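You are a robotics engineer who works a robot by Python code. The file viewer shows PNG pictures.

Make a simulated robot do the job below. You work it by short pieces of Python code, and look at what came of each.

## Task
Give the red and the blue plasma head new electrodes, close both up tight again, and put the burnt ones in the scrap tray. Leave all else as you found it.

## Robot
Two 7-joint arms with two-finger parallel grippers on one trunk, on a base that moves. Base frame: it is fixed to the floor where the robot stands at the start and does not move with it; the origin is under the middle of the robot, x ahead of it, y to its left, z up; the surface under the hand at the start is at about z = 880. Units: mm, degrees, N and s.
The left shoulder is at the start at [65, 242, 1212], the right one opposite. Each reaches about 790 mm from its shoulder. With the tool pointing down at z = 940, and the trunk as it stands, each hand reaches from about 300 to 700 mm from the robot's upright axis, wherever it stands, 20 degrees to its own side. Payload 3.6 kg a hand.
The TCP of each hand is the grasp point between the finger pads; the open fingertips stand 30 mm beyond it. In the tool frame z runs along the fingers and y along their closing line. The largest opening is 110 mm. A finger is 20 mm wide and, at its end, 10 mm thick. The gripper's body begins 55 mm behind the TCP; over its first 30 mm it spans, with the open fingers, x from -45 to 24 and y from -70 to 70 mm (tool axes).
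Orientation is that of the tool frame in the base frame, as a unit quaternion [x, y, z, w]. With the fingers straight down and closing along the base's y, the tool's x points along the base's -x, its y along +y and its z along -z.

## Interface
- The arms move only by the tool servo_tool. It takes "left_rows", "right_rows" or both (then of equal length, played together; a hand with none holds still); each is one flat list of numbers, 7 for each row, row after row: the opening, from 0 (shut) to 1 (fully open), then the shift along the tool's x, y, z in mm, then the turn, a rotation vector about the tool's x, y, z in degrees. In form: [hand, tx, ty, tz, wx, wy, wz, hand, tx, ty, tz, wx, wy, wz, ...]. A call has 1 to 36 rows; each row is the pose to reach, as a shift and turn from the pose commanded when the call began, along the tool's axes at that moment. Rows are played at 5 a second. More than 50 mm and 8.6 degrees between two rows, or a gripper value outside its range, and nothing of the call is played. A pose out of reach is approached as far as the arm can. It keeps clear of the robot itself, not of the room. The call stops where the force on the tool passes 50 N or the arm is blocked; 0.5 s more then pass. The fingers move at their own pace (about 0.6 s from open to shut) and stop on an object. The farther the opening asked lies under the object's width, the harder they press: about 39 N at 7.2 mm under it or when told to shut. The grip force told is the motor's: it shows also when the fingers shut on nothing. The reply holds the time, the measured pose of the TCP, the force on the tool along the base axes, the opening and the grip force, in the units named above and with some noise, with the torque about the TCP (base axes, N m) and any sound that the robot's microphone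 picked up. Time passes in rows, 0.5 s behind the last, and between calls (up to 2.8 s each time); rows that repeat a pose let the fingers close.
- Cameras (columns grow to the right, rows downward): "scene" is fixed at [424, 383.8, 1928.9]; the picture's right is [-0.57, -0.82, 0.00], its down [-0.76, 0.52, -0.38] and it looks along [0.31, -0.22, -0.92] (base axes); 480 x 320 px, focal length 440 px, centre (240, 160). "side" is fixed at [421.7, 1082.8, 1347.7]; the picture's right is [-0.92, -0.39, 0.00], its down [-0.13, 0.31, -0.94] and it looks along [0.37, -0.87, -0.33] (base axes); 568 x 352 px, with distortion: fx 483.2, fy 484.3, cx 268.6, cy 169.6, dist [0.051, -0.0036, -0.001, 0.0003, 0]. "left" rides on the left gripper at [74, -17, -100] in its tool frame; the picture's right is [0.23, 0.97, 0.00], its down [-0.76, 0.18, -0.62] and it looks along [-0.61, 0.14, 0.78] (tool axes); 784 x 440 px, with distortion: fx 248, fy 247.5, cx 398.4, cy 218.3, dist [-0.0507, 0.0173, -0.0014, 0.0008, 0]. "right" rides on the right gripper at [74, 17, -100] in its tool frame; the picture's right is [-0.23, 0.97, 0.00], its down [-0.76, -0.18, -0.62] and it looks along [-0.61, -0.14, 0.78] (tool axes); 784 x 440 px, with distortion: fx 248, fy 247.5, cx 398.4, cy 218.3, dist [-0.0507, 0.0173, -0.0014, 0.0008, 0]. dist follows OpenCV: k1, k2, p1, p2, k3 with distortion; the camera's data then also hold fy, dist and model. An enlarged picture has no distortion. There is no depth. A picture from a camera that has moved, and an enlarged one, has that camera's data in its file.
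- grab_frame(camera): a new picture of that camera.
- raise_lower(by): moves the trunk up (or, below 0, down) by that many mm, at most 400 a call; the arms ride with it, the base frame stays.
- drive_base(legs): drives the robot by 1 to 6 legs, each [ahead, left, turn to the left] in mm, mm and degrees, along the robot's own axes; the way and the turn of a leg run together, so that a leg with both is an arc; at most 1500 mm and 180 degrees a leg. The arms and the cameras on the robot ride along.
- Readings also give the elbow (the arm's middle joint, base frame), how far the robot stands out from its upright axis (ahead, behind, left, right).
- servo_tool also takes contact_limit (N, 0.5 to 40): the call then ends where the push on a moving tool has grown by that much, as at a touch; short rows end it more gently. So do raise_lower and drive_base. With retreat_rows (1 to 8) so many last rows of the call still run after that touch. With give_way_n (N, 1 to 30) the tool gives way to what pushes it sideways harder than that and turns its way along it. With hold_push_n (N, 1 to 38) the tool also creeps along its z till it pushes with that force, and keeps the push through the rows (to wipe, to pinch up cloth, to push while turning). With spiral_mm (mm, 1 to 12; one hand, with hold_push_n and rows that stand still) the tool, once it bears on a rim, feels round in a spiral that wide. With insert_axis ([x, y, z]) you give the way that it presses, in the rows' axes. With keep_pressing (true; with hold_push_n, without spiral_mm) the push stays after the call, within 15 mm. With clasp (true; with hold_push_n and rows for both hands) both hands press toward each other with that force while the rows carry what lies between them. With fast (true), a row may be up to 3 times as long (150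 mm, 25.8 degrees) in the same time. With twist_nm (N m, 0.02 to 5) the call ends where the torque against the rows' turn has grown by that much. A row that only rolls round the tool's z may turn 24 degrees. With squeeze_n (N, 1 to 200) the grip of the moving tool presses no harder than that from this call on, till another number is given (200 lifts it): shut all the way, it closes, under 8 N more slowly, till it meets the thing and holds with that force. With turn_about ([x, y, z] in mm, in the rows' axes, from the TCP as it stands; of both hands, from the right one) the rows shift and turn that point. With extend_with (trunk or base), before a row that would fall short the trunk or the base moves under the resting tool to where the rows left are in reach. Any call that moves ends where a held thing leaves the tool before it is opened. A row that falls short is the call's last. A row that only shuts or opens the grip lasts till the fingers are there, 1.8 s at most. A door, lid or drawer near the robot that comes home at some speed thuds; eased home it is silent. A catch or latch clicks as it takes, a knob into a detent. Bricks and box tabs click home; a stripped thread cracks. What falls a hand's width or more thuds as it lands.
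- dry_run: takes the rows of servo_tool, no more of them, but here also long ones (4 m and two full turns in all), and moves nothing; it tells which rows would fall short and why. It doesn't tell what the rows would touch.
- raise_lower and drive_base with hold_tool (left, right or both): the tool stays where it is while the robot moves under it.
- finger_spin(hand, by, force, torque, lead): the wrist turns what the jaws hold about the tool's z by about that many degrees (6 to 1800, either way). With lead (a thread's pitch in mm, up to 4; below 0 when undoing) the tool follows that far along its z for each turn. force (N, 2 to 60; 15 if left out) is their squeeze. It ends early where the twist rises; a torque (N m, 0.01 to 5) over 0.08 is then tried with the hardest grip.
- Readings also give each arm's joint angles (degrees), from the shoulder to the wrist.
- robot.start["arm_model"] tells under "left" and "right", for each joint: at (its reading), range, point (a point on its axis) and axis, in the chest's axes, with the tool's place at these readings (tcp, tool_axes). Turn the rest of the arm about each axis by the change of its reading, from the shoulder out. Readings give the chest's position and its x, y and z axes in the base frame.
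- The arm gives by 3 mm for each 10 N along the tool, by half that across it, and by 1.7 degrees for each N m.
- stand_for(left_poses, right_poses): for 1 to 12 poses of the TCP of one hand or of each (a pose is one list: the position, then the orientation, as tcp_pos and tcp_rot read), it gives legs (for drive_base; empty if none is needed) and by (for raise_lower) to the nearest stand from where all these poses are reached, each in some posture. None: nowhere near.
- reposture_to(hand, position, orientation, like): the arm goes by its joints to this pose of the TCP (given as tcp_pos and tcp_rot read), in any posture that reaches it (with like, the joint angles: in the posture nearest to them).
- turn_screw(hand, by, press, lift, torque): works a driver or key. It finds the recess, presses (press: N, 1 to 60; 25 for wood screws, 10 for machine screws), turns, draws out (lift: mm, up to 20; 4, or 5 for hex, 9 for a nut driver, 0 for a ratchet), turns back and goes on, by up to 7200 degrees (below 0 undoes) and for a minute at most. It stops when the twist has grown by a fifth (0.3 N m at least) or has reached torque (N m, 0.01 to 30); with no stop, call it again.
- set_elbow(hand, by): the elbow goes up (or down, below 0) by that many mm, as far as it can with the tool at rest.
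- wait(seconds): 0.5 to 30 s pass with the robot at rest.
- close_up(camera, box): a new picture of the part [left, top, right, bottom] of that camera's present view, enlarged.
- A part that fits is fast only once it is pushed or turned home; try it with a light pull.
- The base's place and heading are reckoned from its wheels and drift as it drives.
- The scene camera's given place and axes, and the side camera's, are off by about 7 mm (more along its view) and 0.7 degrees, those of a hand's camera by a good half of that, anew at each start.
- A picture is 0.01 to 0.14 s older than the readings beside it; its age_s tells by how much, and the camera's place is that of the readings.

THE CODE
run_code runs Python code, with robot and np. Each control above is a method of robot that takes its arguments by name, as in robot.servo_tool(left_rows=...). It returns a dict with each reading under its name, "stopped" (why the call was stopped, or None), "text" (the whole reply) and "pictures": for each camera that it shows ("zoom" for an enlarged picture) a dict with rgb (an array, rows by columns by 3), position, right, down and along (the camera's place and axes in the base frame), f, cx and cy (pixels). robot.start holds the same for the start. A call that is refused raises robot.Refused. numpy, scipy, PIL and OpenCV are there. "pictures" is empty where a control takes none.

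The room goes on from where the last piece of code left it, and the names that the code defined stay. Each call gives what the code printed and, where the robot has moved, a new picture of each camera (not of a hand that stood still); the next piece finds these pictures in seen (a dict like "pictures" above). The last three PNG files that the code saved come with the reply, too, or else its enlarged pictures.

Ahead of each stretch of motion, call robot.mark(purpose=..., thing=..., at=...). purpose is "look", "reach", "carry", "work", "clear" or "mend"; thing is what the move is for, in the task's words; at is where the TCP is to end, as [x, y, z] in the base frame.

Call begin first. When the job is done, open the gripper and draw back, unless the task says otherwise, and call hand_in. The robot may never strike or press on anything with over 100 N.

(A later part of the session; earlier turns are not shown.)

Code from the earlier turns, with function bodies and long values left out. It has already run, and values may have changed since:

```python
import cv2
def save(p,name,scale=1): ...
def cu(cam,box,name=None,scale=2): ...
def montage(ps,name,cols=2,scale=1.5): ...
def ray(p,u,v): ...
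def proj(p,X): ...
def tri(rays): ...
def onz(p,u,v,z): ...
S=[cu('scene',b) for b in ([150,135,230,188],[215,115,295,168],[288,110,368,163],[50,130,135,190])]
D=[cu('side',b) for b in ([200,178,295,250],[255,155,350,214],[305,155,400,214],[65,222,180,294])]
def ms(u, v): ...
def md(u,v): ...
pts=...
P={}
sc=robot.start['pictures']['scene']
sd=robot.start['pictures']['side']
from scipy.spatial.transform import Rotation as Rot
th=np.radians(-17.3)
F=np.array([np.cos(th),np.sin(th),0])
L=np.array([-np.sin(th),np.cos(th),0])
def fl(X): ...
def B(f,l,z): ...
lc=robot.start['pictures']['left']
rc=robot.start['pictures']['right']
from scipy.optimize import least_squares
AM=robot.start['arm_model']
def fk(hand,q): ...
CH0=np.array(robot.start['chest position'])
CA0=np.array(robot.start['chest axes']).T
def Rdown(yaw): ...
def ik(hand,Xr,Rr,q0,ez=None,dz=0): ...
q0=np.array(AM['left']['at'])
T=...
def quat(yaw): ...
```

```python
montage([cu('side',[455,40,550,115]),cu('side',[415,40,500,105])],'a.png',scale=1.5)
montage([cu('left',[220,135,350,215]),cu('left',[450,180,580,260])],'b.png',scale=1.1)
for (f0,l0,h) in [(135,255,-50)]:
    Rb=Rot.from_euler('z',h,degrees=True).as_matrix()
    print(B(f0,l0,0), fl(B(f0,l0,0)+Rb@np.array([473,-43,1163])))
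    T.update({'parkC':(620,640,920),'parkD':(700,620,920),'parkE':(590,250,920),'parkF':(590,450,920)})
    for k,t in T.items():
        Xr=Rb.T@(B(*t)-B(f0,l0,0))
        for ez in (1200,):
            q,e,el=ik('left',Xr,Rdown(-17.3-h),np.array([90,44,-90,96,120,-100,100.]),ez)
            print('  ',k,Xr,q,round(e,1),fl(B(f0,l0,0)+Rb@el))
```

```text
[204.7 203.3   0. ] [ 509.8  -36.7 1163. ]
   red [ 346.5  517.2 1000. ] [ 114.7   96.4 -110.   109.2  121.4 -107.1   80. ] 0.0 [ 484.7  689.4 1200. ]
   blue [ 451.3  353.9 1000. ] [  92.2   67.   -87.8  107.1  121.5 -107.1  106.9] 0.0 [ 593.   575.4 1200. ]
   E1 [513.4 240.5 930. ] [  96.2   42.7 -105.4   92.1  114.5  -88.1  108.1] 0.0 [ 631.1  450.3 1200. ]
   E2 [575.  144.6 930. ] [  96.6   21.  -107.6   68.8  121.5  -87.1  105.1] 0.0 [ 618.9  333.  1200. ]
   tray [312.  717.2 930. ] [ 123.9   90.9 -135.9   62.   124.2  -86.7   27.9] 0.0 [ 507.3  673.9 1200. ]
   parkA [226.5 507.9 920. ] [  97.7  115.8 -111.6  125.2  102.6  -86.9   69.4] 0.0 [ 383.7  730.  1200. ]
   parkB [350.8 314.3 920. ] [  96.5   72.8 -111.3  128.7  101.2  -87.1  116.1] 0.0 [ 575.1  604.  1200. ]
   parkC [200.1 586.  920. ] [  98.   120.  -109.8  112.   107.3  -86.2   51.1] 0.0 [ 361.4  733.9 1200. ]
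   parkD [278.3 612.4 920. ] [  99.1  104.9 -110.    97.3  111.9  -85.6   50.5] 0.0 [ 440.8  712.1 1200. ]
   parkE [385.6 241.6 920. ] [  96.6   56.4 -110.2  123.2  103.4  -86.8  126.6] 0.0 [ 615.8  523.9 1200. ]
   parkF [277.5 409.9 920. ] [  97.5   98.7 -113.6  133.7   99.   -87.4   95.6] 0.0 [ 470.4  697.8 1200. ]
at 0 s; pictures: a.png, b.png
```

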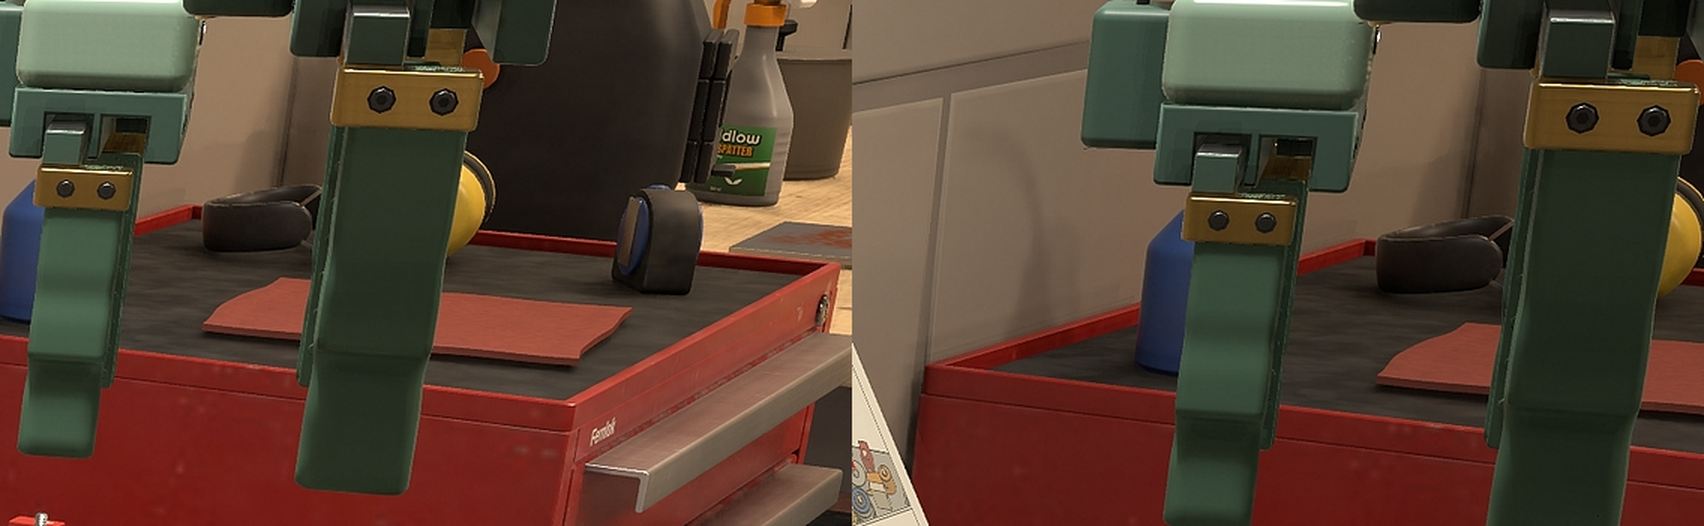

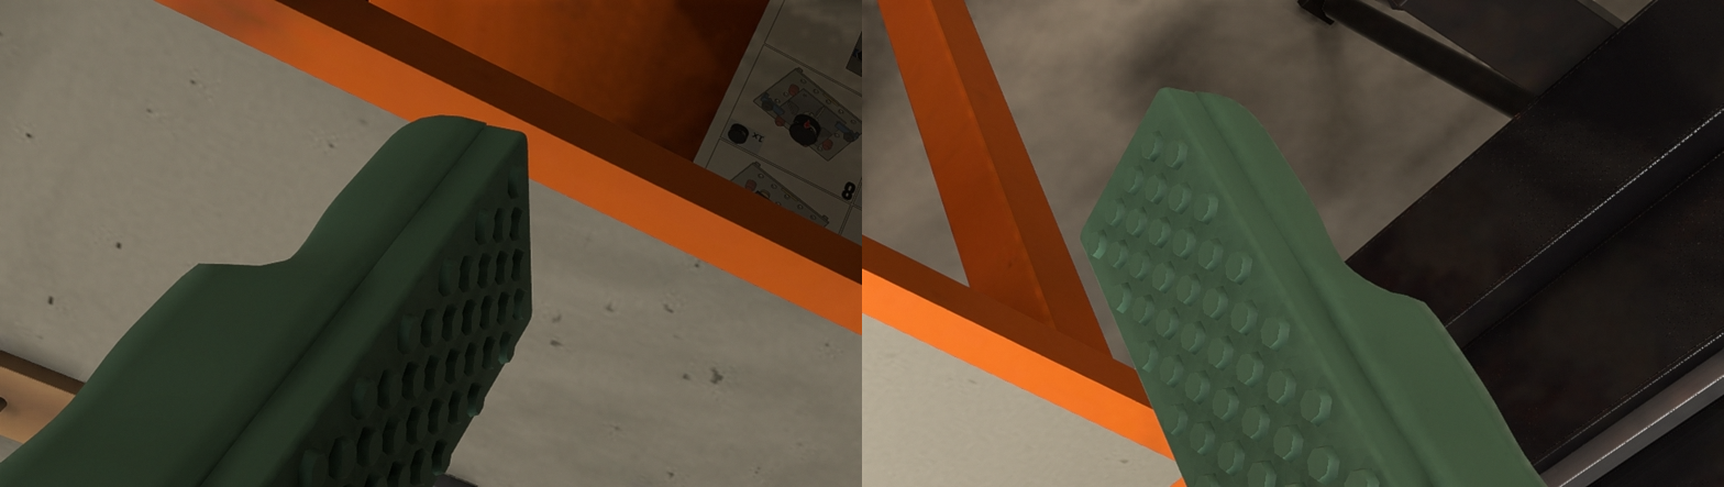

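```python
def show(r,h='left'):
    print('t',r.get('t'),'stopped',r['stopped'],'| pos',np.array(r[h+'_tcp_pos']),'fl',fl(np.array(r[h+'_tcp_pos'])),'F',r[h+'_contact_force'],'T',r[h+'_torque'],'open',r[h+'_opening'],'grip',r[h+'_grasp_force'])
tgt=B(115,260,0)[:2]-np.array([-3.6,-3.3]); turn=-50.2
a=np.radians(turn); c,s=np.cos(-a/2-np.radians(0.2)),np.sin(-a/2-np.radians(0.2))
leg=np.array([[c,-s],[s,c]])@tgt/(np.sin(a/2)/(a/2)); print(leg)
endp=B(115,260,0)+Rot.from_euler('z',-50,degrees=True).as_matrix()@np.array([403,266,1223.])
robot.mark(purpose='reach',thing='red plasma head',at=[float(x) for x in endp])
r=robot.drive_base(legs=[[float(leg[0]),float(leg[1]),turn]])
print(r['text'])
```

```text
[ 84.1 286.5]
t: 3.2
left_tcp_pos: [654.0, 86.5, 1223.2]
left_tcp_rot: [0.418, 0.909, 0.0, -0.001]
left_contact_force: [-0.3, 0.0, -0.1]
left_torque: [0.02, 0.01, -0.03]
left_opening: 110.0
left_grasp_force: 0.1
left_joint angles: [141.8, 54.3, -107.1, 110.4, 163.9, -124.2, 98.3]
left_elbow: [699.3, 367.9, 1346.4]
right_tcp_pos: [462.8, -167.0, 1163.8]
right_tcp_rot: [0.42, 0.908, 0.001, -0.001]
right_contact_force: [-0.7, 0.4, 0.6]
right_torque: [0.0, 0.0, -0.03]
right_opening: 109.7
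right_grasp_force: 0.1
right_joint angles: [125.0, 16.9, -101.4, 88.6, -97.4, 107.1, -145.5]
right_elbow: [182.7, -232.8, 1348.8]
trunk travel left (down, up): [-327.0, 436.0]
robot x, y, heading: [192.0, 218.0, -49.4]
stands out: [526.0, 282.0, 551.0, 371.0]
chest position: [221.8, 184.4, 1215.0]
chest axes: [[0.644, -0.7548, -0.1245], [0.7607, 0.6491, 0.0], [0.0809, -0.0947, 0.9922]]
at 3 s; pictures: scene, right, left, side
```

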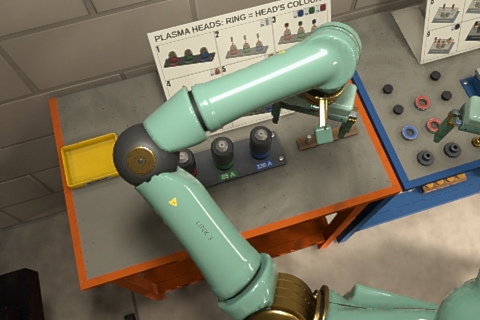

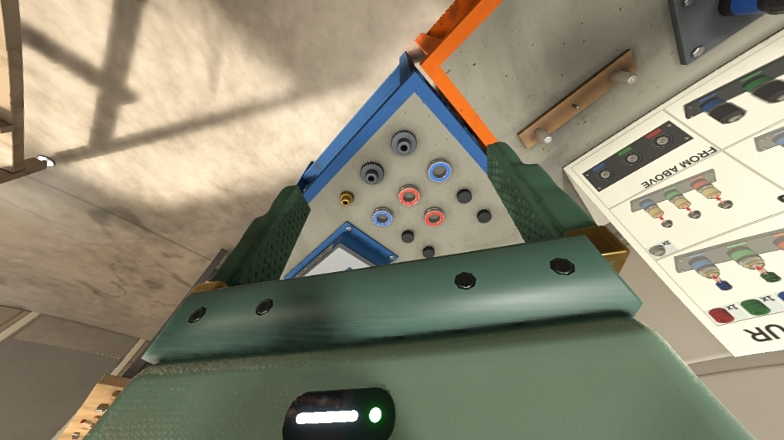

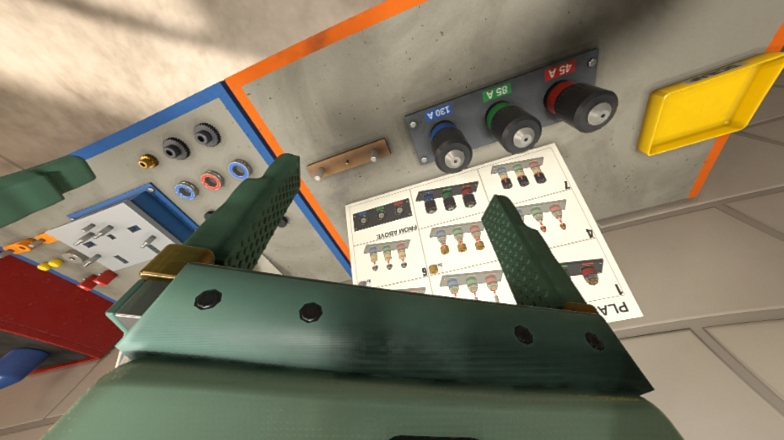

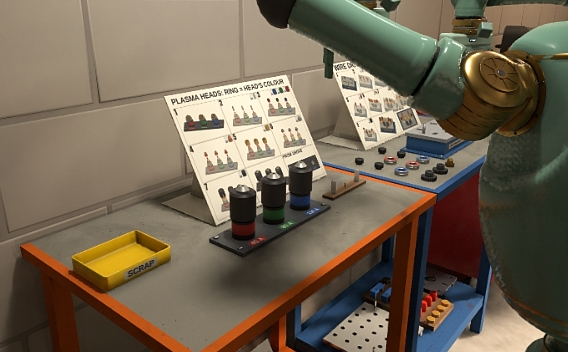

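```python
def pose(r,h='left'):
    return np.array(r[h+'_tcp_pos'],float),Rot.from_quat(r[h+'_tcp_rot']).as_matrix()
def cuat(cam,X,half,ref=None):
    ref=ref or (seen[cam] if cam in seen else robot.start['pictures'][cam])
    if cam in('left','right'): ref=robot.grab_frame(camera=cam)['pictures'][cam]
    u,v=proj(ref,X); H,W=ref['rgb'].shape[:2]; hh=half*H/W
    u=min(max(u,half),W-half); v=min(max(v,hh),H-hh)
    return cu(cam,[float(u-half),float(v-hh),float(u+half),float(v+hh)])
r1=robot.grab_frame(camera='left'); print(r1.keys())
A1=[cu('left',b) for b in ([510,45,640,118],[530,75,660,148],[400,100,530,173],[290,120,420,193])]
for i,p in enumerate(A1): print({a:(b if a!='rgb' else b.shape) for a,b in p.items()})
montage(A1,'a.png',scale=1)
A1r=cu('right',[510,45,660,160]); save(A1r,'b.png',1)
```

```text
dict_keys(['stopped', 'text', 'taken', 'pictures'])
{'position': array([ 592.2,  130.9, 1323.3]), 'right': array([ 0.6,  0.8, -0. ]), 'down': array([ 0.6, -0.5,  0.6]), 'along': array([ 0.5, -0.4, -0.8]), 'f': 1423.7, 'cx': -650.1, 'cy': 1028.2, 'age_s': 0.129, 'rgb': (443, 784, 3)}
{'position': array([ 592.2,  130.9, 1323.3]), 'right': array([ 0.6,  0.8, -0. ]), 'down': array([ 0.6, -0.5,  0.6]), 'along': array([ 0.5, -0.4, -0.8]), 'f': 1418.4, 'cx': -763.8, 'cy': 849.1, 'age_s': 0.129, 'rgb': (443, 784, 3)}
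{'position': array([ 592.2,  130.9, 1323.3]), 'right': array([ 0.6,  0.8, -0. ]), 'down': array([ 0.6, -0.5,  0.6]), 'along': array([ 0.5, -0.4, -0.8]), 'f': 1459.6, 'cx': -7.7, 'cy': 710.6, 'age_s': 0.129, 'rgb': (443, 784, 3)}
{'position': array([ 592.2,  130.9, 1323.3]), 'right': array([ 0.6,  0.8, -0. ]), 'down': array([ 0.6, -0.5,  0.6]), 'along': array([ 0.5, -0.4, -0.8]), 'f': 1473.9, 'cx': 654.7, 'cy': 594.0, 'age_s': 0.129, 'rgb': (443, 784, 3)}
at 3 s; pictures: a.png, b.png
```

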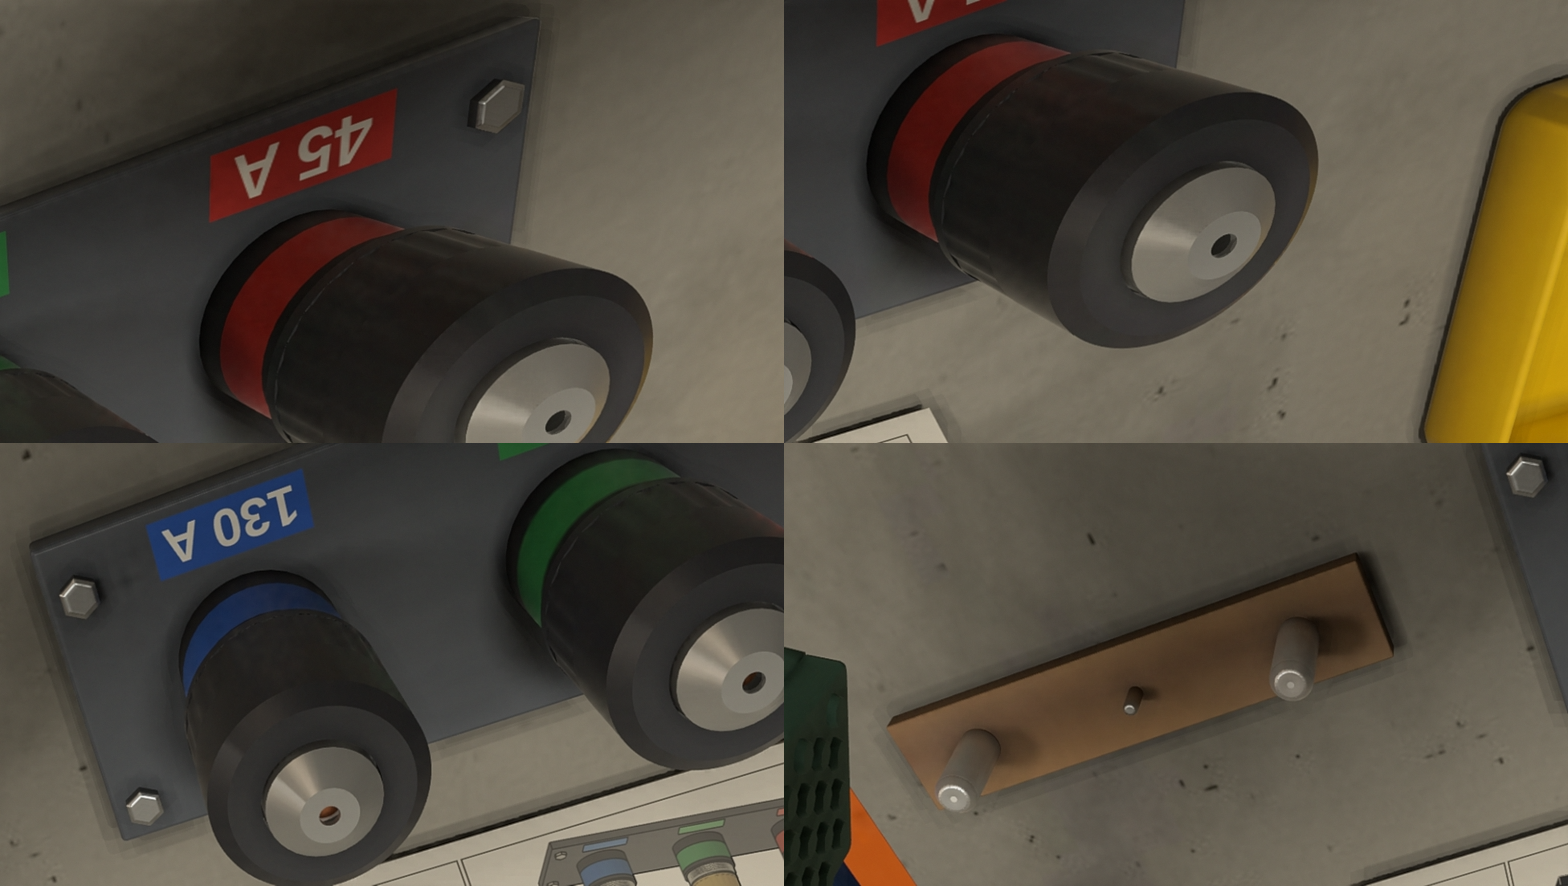

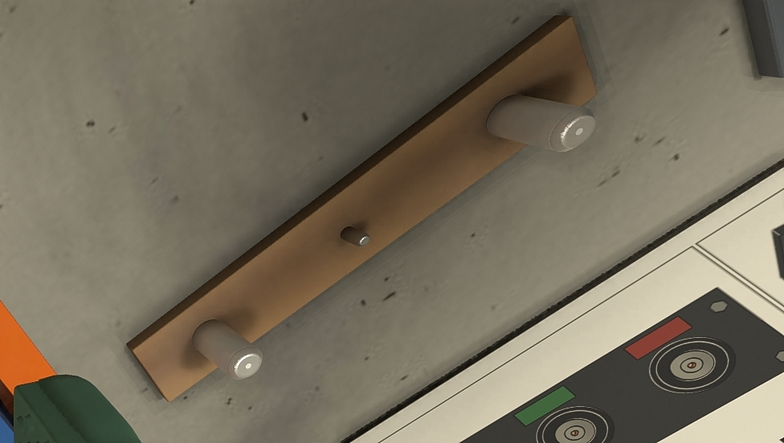

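```python
OBS=[]  # (cam, viewid, pic(no rgb), name, u, v)
VP={}   # viewid -> tcp pose
def strip(p): return {k:v for k,v in p.items() if k!='rgb'}
def add(cam,view,p,name,u,v): OBS.append((cam,view,strip(p),name,float(u),float(v)))
def addm(cam,view,ps,d,scale=1,cols=2):
    h=max(p['rgb'].shape[0] for p in ps)*scale; w=max(p['rgb'].shape[1] for p in ps)*scale
    for name,(u,v) in d:
        i=int(u//w)+cols*int(v//h); add(cam,view,ps[i],name,(u%w+.5)/scale-.5,(v%h+.5)/scale-.5)
addm('scene','s',S,[('red',(285,191)),('green',(647,88)),('green',(782,268)),('blue',(1137,167)),('bLB',(149,271)),('bRF',(1313,390)),('e1',(189,718)),('e2',(558,612)),('peg',(360,699)),('r1',(109,842)),('r2',(73,746)),('r3',(630,692))],1.5)
addm('side','d',D,[('red',(389,56)),('green',(1019,163)),('blue',(1263,66)),('bLB',(194,427)),('bLF',(373,504)),('bRF',(1460,430)),('bRF',(163,957)),('e1',(260,753)),('e1',(1557,227)),('e2',(467,654)),('peg',(363,774)),('r1',(254,911)),('r2',(158,881)),('r3',(549,754))],1.5)
addm('left','L1',A1,[('red',(1223,244)),('red',(559,422)),('green',(753,682)),('blue',(329,815)),('bLF',(499,106)),('bRF',(78,598)),('bRF',(1526,478)),('bRB',(143,808)),('e1',(1290,685)),('e2',(954,799)),('peg',(1129,709)),('r1',(1356,560)),('r2',(1392,656)),('r3',(888,726))])
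addm('right','R1',[A1r],[('e1',(579,131)),('e2',(248,366)),('peg',(365,240)),('r1',(572,16)),('r2',(597,93)),('r3',(128,347))],cols=1)
PT={}
def corr(p,x):
    # x: 3 shift (camera axes) + 3 rot (deg, camera axes)
    M=np.array([p['right'],p['down'],p['along']]).T
    M2=M@Rot.from_rotvec(np.radians(x[3:6])).as_matrix()
    q=dict(p); q['position']=p['position']+M@x[:3]; q['right'],q['down'],q['along']=M2.T
    return q
CAL={c:np.zeros(6) for c in('scene','side','left','right')}; VC={}
EXTRA=[]
def BA(verbose=True):
    names=sorted({o[3] for o in OBS if sum(1 for v in {x[1] for x in OBS if x[3]==o[3]})>=2})
    cams=['scene','side','left','right']; views=sorted({o[1] for o in OBS if o[0] in('left','right')})
    for n in names:
        if n not in PT: PT[n]=tri([ray(o[2],o[4],o[5]) for o in OBS if o[3]==n])[0]
    x0=np.concatenate([np.concatenate([PT[n] for n in names]),np.concatenate([CAL[c] for c in cams]),np.zeros(6*len(views))])
    n0=3*len(names); n1=n0+24
    sig={'scene':[20,20,20,1.2,1.2,1.2],'side':[20,20,20,1.2,1.2,1.2],'left':[2.5,2.5,3,.3,.3,.3],'right':[2.5,2.5,3,.3,.3,.3]}
    ob=[o for o in OBS if o[3] in names]
    def res(x,det=False):
        e=[]; pt={n:x[3*i:3*i+3] for i,n in enumerate(names)}; cal={c:x[n0+6*i:n0+6*i+6] for i,c in enumerate(cams)}
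        for c,v,p,n,u,w in ob:
            k=cal[c]+(x[n1+6*views.index(v):n1+6*views.index(v)+6] if v in views else 0)
            e+=list((proj(corr(p,k),pt[n])-[u,w])/0.7)
        if det: return e
        for c in cams: e+=list(cal[c]/sig[c])
        for i in range(len(views)): e+=list(x[n1+6*i:n1+6*i+6]/[.2,.2,.2,.05,.05,.05])
        for fn in EXTRA: e+=list(fn(pt,cal))
        return e
    s=least_squares(res,x0); x=s.x
    cov=np.linalg.pinv(s.jac.T@s.jac); sd_=np.sqrt(np.diag(cov))
    for i,n in enumerate(names):
        PT[n]=x[3*i:3*i+3]
        if verbose: print(n,PT[n],'fl',fl(PT[n]),'+-',sd_[3*i:3*i+3])
    for i,c in enumerate(cams):
        CAL[c]=x[n0+6*i:n0+6*i+6]
        if verbose: print(c,np.round(CAL[c],2).tolist())
    e=np.array(res(x,True)).reshape(-1,2)*0.7
    print('rms',np.sqrt((e**2).mean()),[(o[1],o[3],np.round(k,1).tolist()) for o,k in zip(ob,e) if np.abs(k).max()>1.5])
EXTRA.append(lambda pt,cal:[(pt['red'][2]-pt['blue'][2])/.1,(pt['green'][2]-pt['blue'][2])/.1,(pt['e1'][2]-pt['e2'][2])/.1,(pt['bLF'][2]-pt['bLB'][2])/.2,(pt['bRF'][2]-pt['bLB'][2])/.2])
BA()
```

```text
bLB [863.2 319.8 897.2] fl [729.1 562.  897.2] +- [4.6 3.9 5. ]
bLF [797.9 340.5 897.3] fl [660.6 562.4 897.3] +- [3.9 4.  5. ]
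bRF [713.9  72.3 897.2] fl [660.1 281.3 897.2] +- [3.2 2.2 5. ]
blue [ 759.8  105.6 1002.7] fl [ 694.   326.8 1002.7] +- [3.4 2.2 4. ]
e1 [713.  -11.6 925.6] fl [684.2 200.9 925.6] +- [3.1 2.3 4.7]
e2 [ 679.9 -117.   925.6] fl [684.   90.5 925.6] +- [3.  2.8 4.7]
green [ 788.4  196.6 1002.7] fl [ 694.3  422.1 1002.7] +- [3.7 2.7 4. ]
peg [696.2 -64.1 903.7] fl [683.8 145.8 903.7] +- [3.1 2.5 5. ]
r1 [705.3  16.9 890.4] fl [668.4 225.9 890.4] +- [3.1 2.2 5.1]
r2 [735.2   7.4 891. ] fl [699.8 225.7 891. ] +- [3.4 2.3 5.1]
r3 [ 657.1 -136.1  890. ] fl [667.9  65.5 890. ] +- [2.9 3.  5.1]
red [ 817.   287.5 1002.7] fl [ 694.5  517.4 1002.7] +- [3.9 3.4 4. ]
scene [-6.16, 5.34, 0.59, -0.39, -0.25, 0.29]
side [2.81, 0.35, -5.63, 0.19, -0.32, -0.04]
left [-0.15, -2.14, 0.22, 0.27, -0.13, 0.63]
right [0.82, 2.13, -0.27, -0.23, 0.36, -0.27]
rms 0.4744483545948397 []
at 3 s; pictures: none, as the robot has not moved
```

```python
from scipy.spatial.transform import Slerp
LAST=r; LOG=[]
def upd(r):
    global LAST
    LAST=r; LOG.append({k:v for k,v in r.items() if k!='pictures'}); return r
def cur(): return pose(LAST)
def yawof(R): return np.degrees(np.arctan2(-R[1,0],-R[0,0]))
def tilt(R): return np.degrees(np.array([R[0,2],R[1,2]]))
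def sh(r=None):
    r=r or LAST; p,R=pose(r)
    print('t',r.get('t'),'| stop:',r['stopped'],'| pos',p,'yaw %.1f'%yawof(R),'tilt',np.round(tilt(R),2).tolist(),'F',r['left_contact_force'],'T',r['left_torque'],'open',r['left_opening'],'grip',r['left_grasp_force'],'q',r['left_joint angles'])
    ex=[l for l in r['text'].split('\n') if not l.startswith(('t:','left_','right_','trunk travel','robot x','stands out','chest '))]
    if ex: print('   ',ex)
OPEN=110.
def curve(pts,rad):
    pts=[np.array(p,float) for p in pts]; out=[pts[0]]
    for i in range(1,len(pts)-1):
        a,b,c=pts[i-1],pts[i],pts[i+1]; la=np.linalg.norm(b-a); lb=np.linalg.norm(c-b)
        if la<1e-6 or lb<1e-6: out.append(b); continue
        ra=min(rad,la*(1 if i==1 else .5)); rb=min(rad,lb*(1 if i==len(pts)-2 else .5))
        p0=b+(a-b)/la*ra; p2=b+(c-b)/lb*rb
        out+= [(1-t)**2*p0+2*t*(1-t)*b+t*t*p2 for t in np.linspace(0,1,15)]
    out.append(pts[-1]); return np.array(out)
def plan(wps,yaw=None,op=None,vmax=40,acc=12,v0=0,v1=0,rad=30,opspan=(0.15,0.8),yawspan=(0,1),slow0=None,slow1=None,start=None):
    p0,R0=start or cur(); C=curve([p0]+list(wps),rad)
    s=np.r_[0,np.cumsum(np.linalg.norm(np.diff(C,axis=0),axis=1))]; Ls=s[-1]
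    R1=Rdown(yawof(R0) if yaw is None else yaw); ang=np.degrees(np.linalg.norm(Rot.from_matrix(R0.T@R1).as_rotvec()))
    ss=np.linspace(0,Ls,600); v=np.minimum(vmax,np.minimum(np.sqrt(v0**2+2*acc*ss+1),np.sqrt(v1**2+2*acc*(Ls-ss)+1)))
    if slow0: v=np.minimum(v,np.sqrt(slow0[1]**2+2*acc*np.maximum(0,ss-slow0[0])))
    if slow1: v=np.minimum(v,np.sqrt(slow1[1]**2+2*acc*np.maximum(0,Ls-ss-slow1[0])))
    if ang>1:
        ins=(ss>=yawspan[0]*Ls)&(ss<=yawspan[1]*Ls); v[ins]=np.minimum(v[ins],Ls*(yawspan[1]-yawspan[0])/ang*7.5)
    t=np.r_[0,np.cumsum(np.diff(ss)/(.5*(v[1:]+v[:-1])))]; n=max(1,int(np.ceil(t[-1])))
    si=np.interp(np.linspace(0,t[-1],n+1)[1:],t,ss); sl=Slerp([0,1],Rot.from_matrix([R0,R1])); out=[]
    for x in si:
        u=x/max(Ls,1e-6); P_=np.array([np.interp(x,s,C[:,k]) for k in range(3)])
        w=np.clip((u-yawspan[0])/(yawspan[1]-yawspan[0]),0,1); o=OPEN if op is None else OPEN+(op-OPEN)*np.clip((u-opspan[0])/(opspan[1]-opspan[0]),0,1)
        out.append((o,P_,sl(w).as_matrix()))
    return out
def torows(ps,ref=None):
    p0,R0=ref or cur(); rows=[]
    for o,p,R in ps: rows+=[float(np.clip(o/110,0,1)),*map(float,R0.T@(p-p0)),*map(float,np.degrees(Rot.from_matrix(R0.T@R).as_rotvec()))]
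    return rows
def play(ps,ref=None,**kw):
    global OPEN
    r=upd(robot.servo_tool(left_rows=torows(ps,ref),**kw)); OPEN=ps[-1][0]
    sh(); print('    rows',len(ps),'err',np.round(cur()[0]-ps[-1][1],2).tolist()); return r
def mark(purpose,thing,at): robot.mark(purpose=purpose,thing=thing,at=[round(float(x),1) for x in at])
YR=-64.
h=np.array([817,287.5,1070.])
ps=plan([h+[0,0,50],h],yaw=YR,op=82,rad=50)
print(robot.dry_run(left_rows=torows(ps))['text'])
mark('reach','black cap of the red plasma head',h)
r=play(ps)
```

```text
every row is in reach
t 6.2 | stop: None | pos [ 817.   288.7 1069.6] yaw -64.2 tilt [0.04, -0.16] F [0.0, -0.4, 0.6] T [0.0, -0.02, -0.02] open 81.9 grip 0.1 q [129.6, 95.0, -111.2, 107.6, 135.5, -126.4, 43.4]
    ["left joints allow a turn about the tool's z of: [220.0, -130.0]"]
    rows 12 err [0.0, 1.2, -0.4]
at 6 s; pictures: scene, left, side
```

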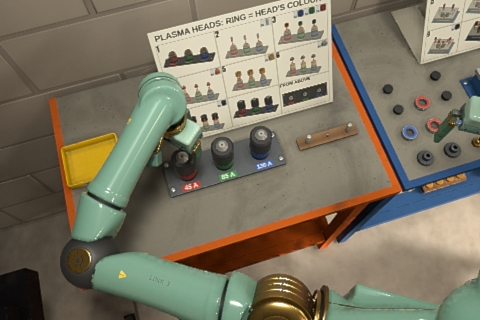

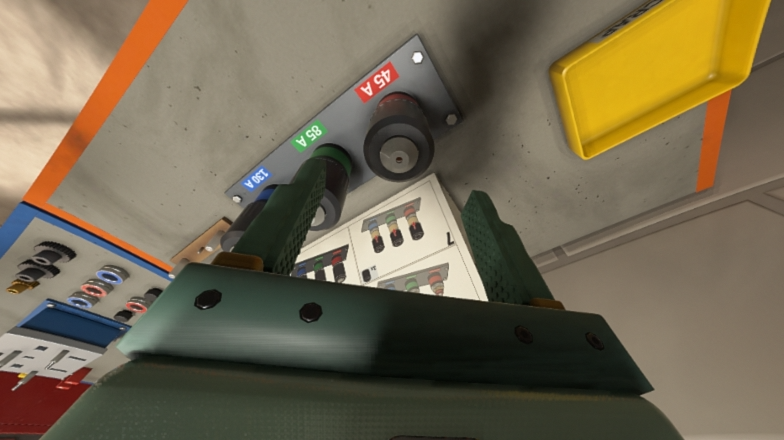

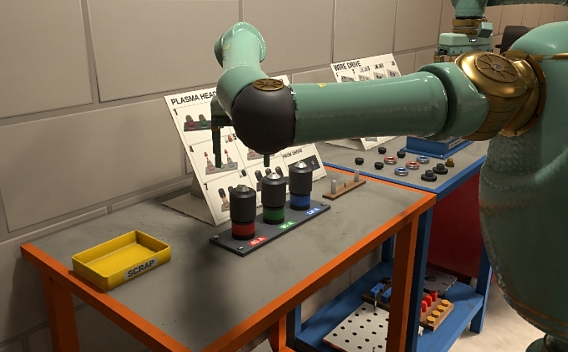

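```python
A2=[cu('left',b) for b in ([335,120,465,193],[370,45,500,130],[215,170,345,243],[430,175,560,248])]
montage(A2,'a.png',scale=1)
D2=[cu('side',[195,140,290,199])]; save(D2[0],'b.png',2.5)
S2=[cu('scene',[140,125,220,178])]; save(S2[0],'c.png',2.5)
P2=cur()
print(A2[0]['position'], P2[1].T@(A2[0]['position']-P2[0]))
```

```text
[ 769.7  346.1 1168.5] [ 72.  -17.6 -99.1]
at 6 s; pictures: a.png, b.png, c.png
```

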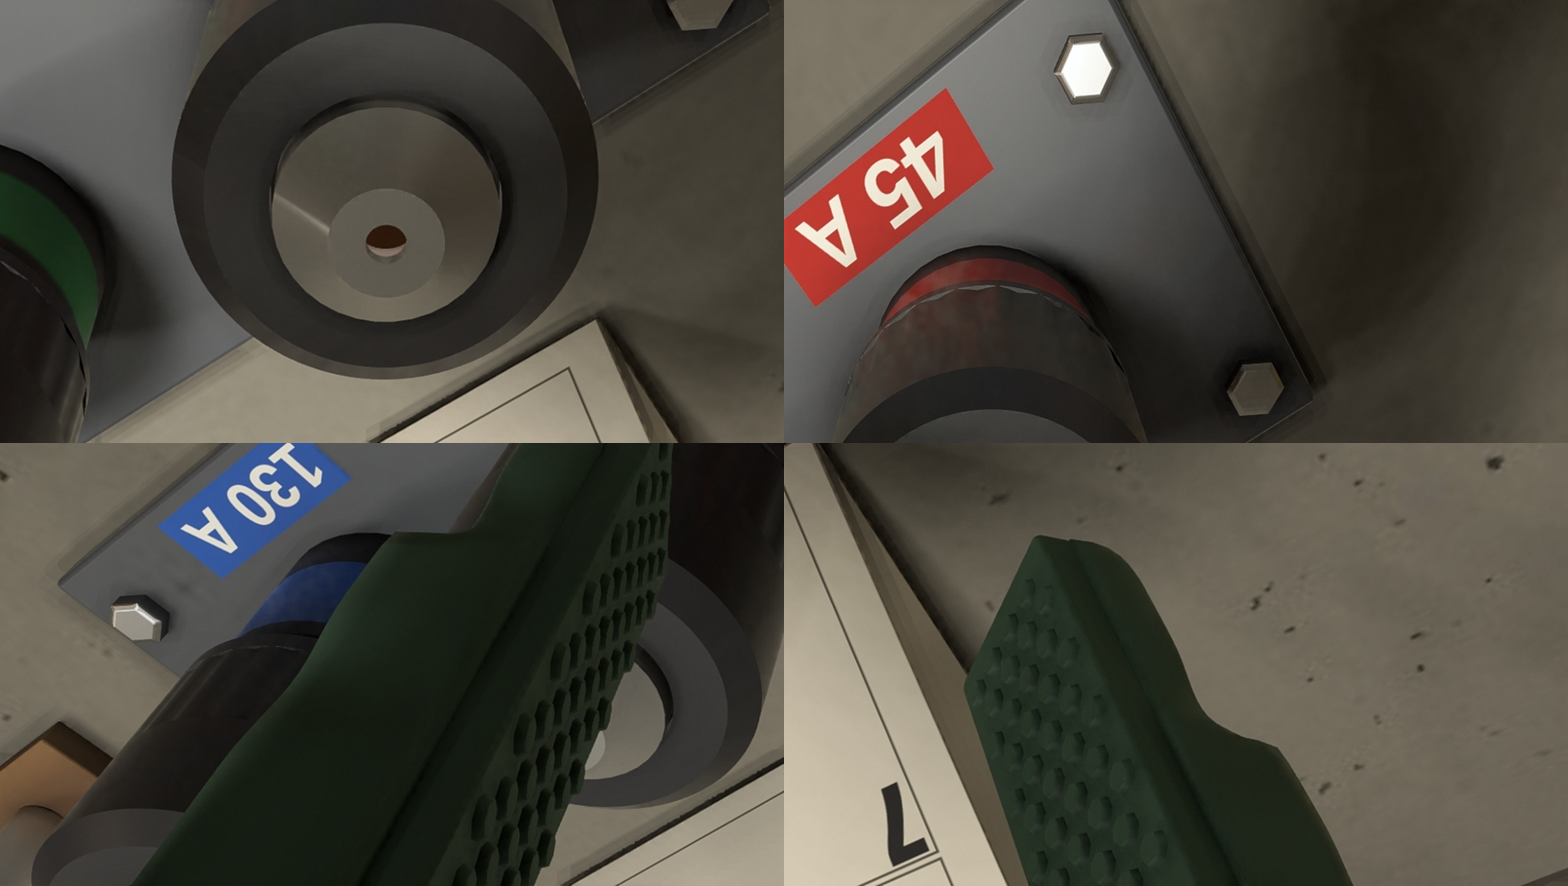

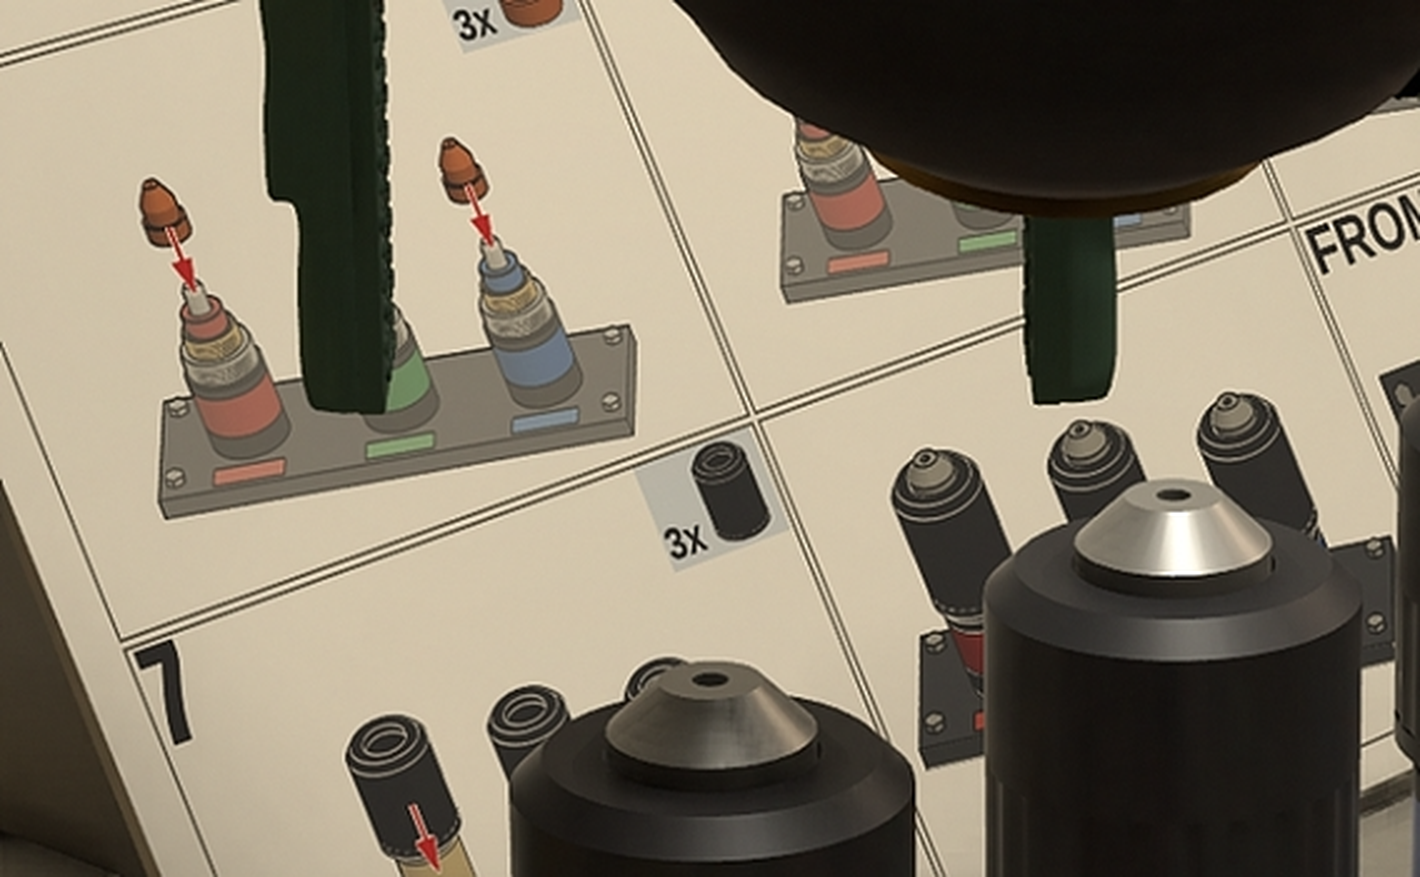

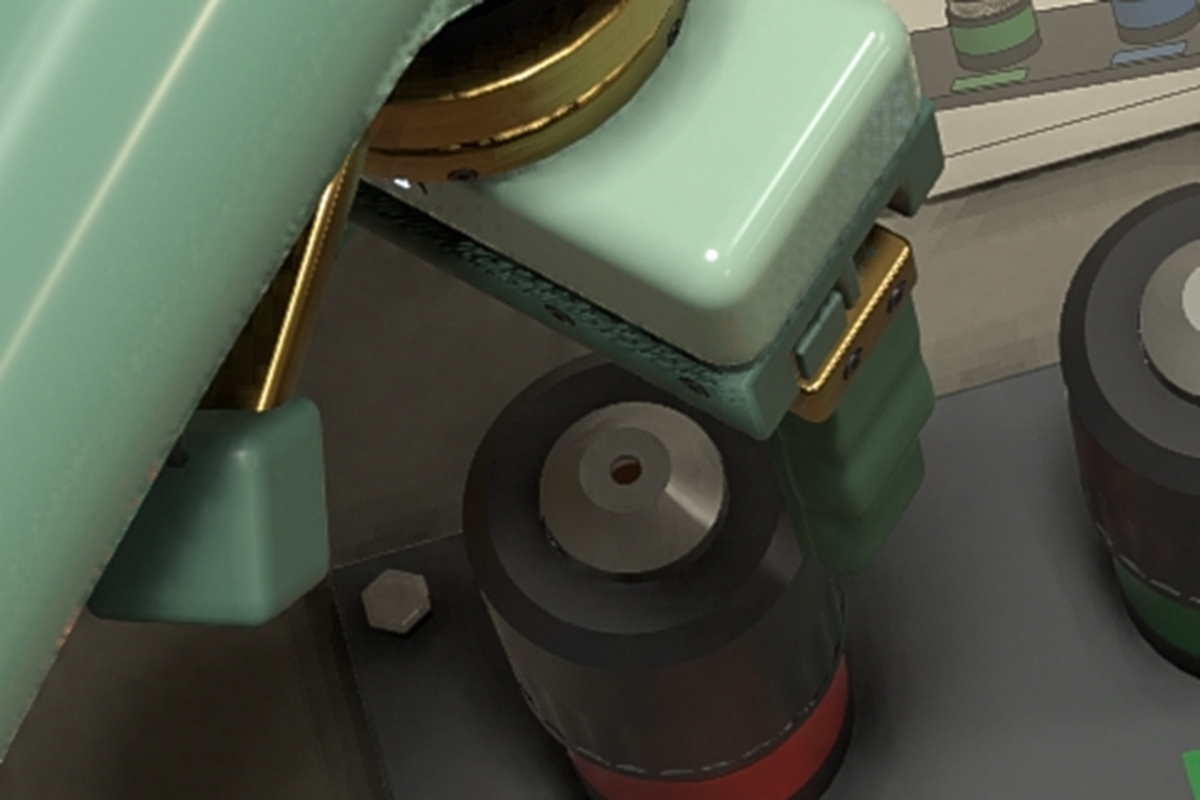

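```python
for i in range(3):
    g=robot.grab_frame(camera='left'); print(g['text'],g['taken'],g['pictures']['left']['position'],g['pictures']['left']['along'].tolist())
print([p['position'] for p in A2], r['pictures']['left']['position'], seen['left']['position'])
print(r['text'])
r=upd(robot.wait(seconds=0.5)); sh(); print(r['text'])
```

```text
taken  [ 769.7  346.1 1168.5] [0.3928, -0.4862, -0.7806]
taken  [ 769.7  346.1 1168.5] [0.3928, -0.4862, -0.7806]
taken  [ 769.7  346.1 1168.5] [0.3928, -0.4862, -0.7806]
Traceback (most recent call last):
  File "code13", line 4, in <module>
    print([p['position'] for p in A2], r['pictures']['left']['position'], seen['left']['position'])
                                       ~~~~~~~~~~~~~^^^^^^^^
KeyError: 'left'
at 6 s; pictures: none, as the robot has not moved
```

```python
print(LAST['text'])
r=upd(robot.wait(seconds=0.5)); sh(); print(r['text'])
g=robot.grab_frame(camera='left')['pictures']['left']; p,R=cur(); print(g['position'],R.T@(g['position']-p), np.round(R.T@g['along'],4).tolist(), np.round(R.T@g['right'],4).tolist())
for h,k in (('left','left'),('right','right')):
    p,R=pose(robot.start,h); g=robot.start['pictures'][k]; print(R.T@(g['position']-p), np.round(R.T@g['along'],4).tolist(), np.round(R.T@g['right'],4).tolist())
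```

```text
t: 6.2
left_tcp_pos: [817.0, 288.7, 1069.6]
left_tcp_rot: [0.531, 0.847, -0.001, 0.001]
left_contact_force: [0.0, -0.4, 0.6]
left_torque: [0.0, -0.02, -0.02]
left_opening: 81.9
left_grasp_force: 0.1
left_joint angles: [129.6, 95.0, -111.2, 107.6, 135.5, -126.4, 43.4]
left_elbow: [661.1, 529.3, 1203.2]
right_tcp_pos: [462.9, -167.0, 1163.8]
right_tcp_rot: [0.42, 0.908, 0.001, -0.001]
right_contact_force: [0.6, -0.2, -0.2]
right_torque: [0.01, 0.0, -0.01]
right_opening: 109.7
right_grasp_force: 0.1
right_joint angles: [125.0, 16.9, -101.4, 88.6, -97.4, 107.1, -145.5]
right_elbow: [182.7, -232.8, 1348.8]
left joints allow a turn about the tool's z of: [220.0, -130.0]
trunk travel left (down, up): [-327.0, 436.0]
robot x, y, heading: [191.9, 218.0, -49.4]
stands out: [526.0, 282.0, 619.0, 371.0]
chest position: [221.8, 184.4, 1215.0]
chest axes: [[0.644, -0.7548, -0.1246], [0.7607, 0.6491, -0.0002], [0.081, -0.0947, 0.9922]]
t 6.7 | stop: None | pos [ 818.3  287.4 1068.8] yaw -64.2 tilt [0.04, -0.16] F [-0.2, -0.1, -0.5] T [0.01, 0.0, -0.01] open 81.9 grip 0.0 q [129.5, 94.9, -111.3, 107.5, 135.4, -126.2, 43.2]
t: 6.7
left_tcp_pos: [818.3, 287.4, 1068.8]
left_tcp_rot: [0.531, 0.847, -0.001, 0.001]
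left_contact_force: [-0.2, -0.1, -0.5]
left_mean force: [0.03, 0.23, 0.06]
left_torque: [0.01, 0.0, -0.01]
left_opening: 81.9
left_grasp_force: 0.0
left_joint angles: [129.5, 94.9, -111.3, 107.5, 135.4, -126.2, 43.2]
left_elbow: [661.1, 529.3, 1203.2]
right_tcp_pos: [463.0, -167.0, 1163.8]
right_tcp_rot: [0.42, 0.908, 0.001, -0.001]
right_contact_force: [0.8, 0.1, 0.0]
right_mean force: [-0.34, 0.11, -0.21]
right_torque: [0.02, -0.01, -0.01]
right_opening: 109.7
right_grasp_force: 0.1
right_joint angles: [125.0, 16.9, -101.4, 88.6, -97.4, 107.1, -145.5]
right_elbow: [182.7, -232.8, 1348.8]
trunk travel left (down, up): [-327.0, 436.0]
robot x, y, heading: [191.9, 218.0, -49.4]
stands out: [526.0, 282.0, 619.0, 371.0]
chest position: [221.9, 184.4, 1215.0]
chest axes: [[0.644, -0.7548, -0.1247], [0.7607, 0.6491, -0.0002], [0.0811, -0.0947, 0.9922]]
[ 770.4  345.3 1168.4] [ 72.7 -17.9 -99.8] [-0.6069, 0.1439, 0.7817] [0.2284, 0.9735, -0.0018]
[  74.2  -18.  -100.2] [-0.6093, 0.1402, 0.7804] [0.2267, 0.974, 0.002]
[  74.7   17.5 -101.6] [-0.6072, -0.1404, 0.7821] [-0.2264, 0.974, -0.0007]
at 7 s; pictures: scene, side
```

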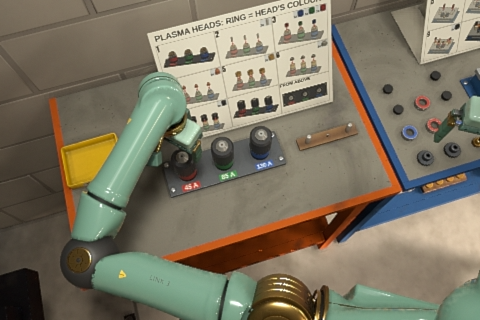

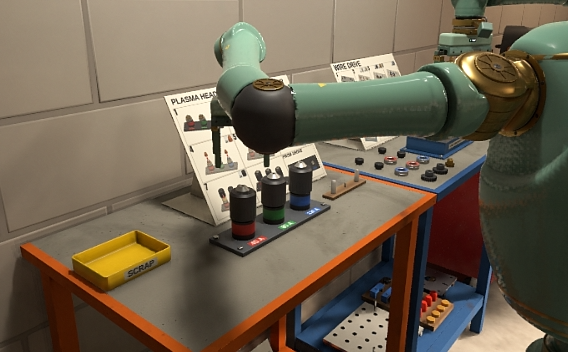

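```python
g=robot.grab_frame(camera='left')['pictures']['left']; print(g['position'],g['along'].tolist())
r=upd(robot.wait(seconds=0.5)); sh()
g=robot.grab_frame(camera='left')['pictures']['left']; p,R=cur(); print(g['position'],R.T@(g['position']-p), g['along'].tolist())
```

```text
[ 770.4  345.3 1168.4] [0.3944, -0.4857, -0.7801]
t 7.2 | stop: None | pos [ 818.2  287.4 1068.8] yaw -64.2 tilt [0.04, -0.16] F [0.8, -0.1, 0.1] T [-0.03, 0.0, -0.01] open 81.9 grip 0.1 q [129.5, 94.9, -111.3, 107.5, 135.4, -126.2, 43.2]
[ 770.4  345.3 1168.4] [ 72.7 -17.9 -99.8] [0.3944, -0.4857, -0.7801]
at 7 s; pictures: scene, side
```

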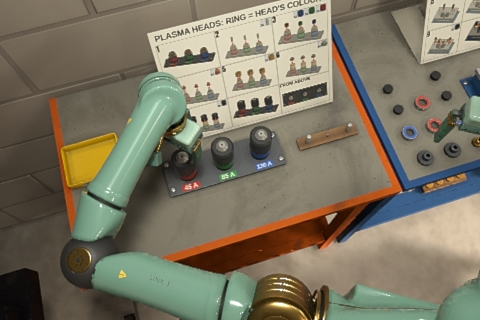

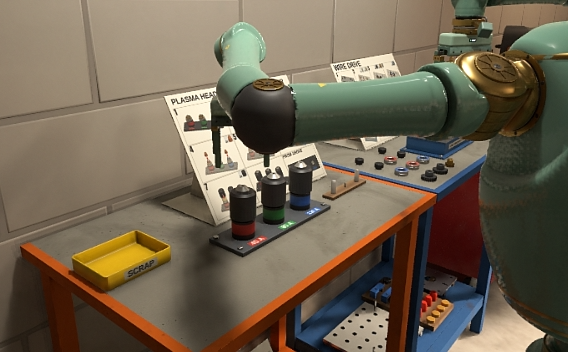

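```python
A2=[cu('left',b) for b in ([335,120,465,193],[370,45,500,130],[215,170,345,243],[430,175,560,248])]
montage(A2,'a.png',scale=1)
D2=[cu('side',[195,140,290,199])]; save(D2[0],'b.png',2.5)
P2=cur()
for rr in (robot.start,LOG[0] if LOG else None,LAST):
    p,R,_=fk('left',rr['left_joint angles']); C=np.array(rr['chest axes']).T
    print(np.array(rr['chest position'])+C@p, rr['left_tcp_pos'])
```

```text
[ 398.1  262.6 1223.9] [399.8, 263.8, 1223.0]
[ 815.6  287.6 1071.4] [817.0, 288.7, 1069.6]
[ 815.8  287.3 1070.6] [818.2, 287.4, 1068.8]
at 7 s; pictures: a.png, b.png
```

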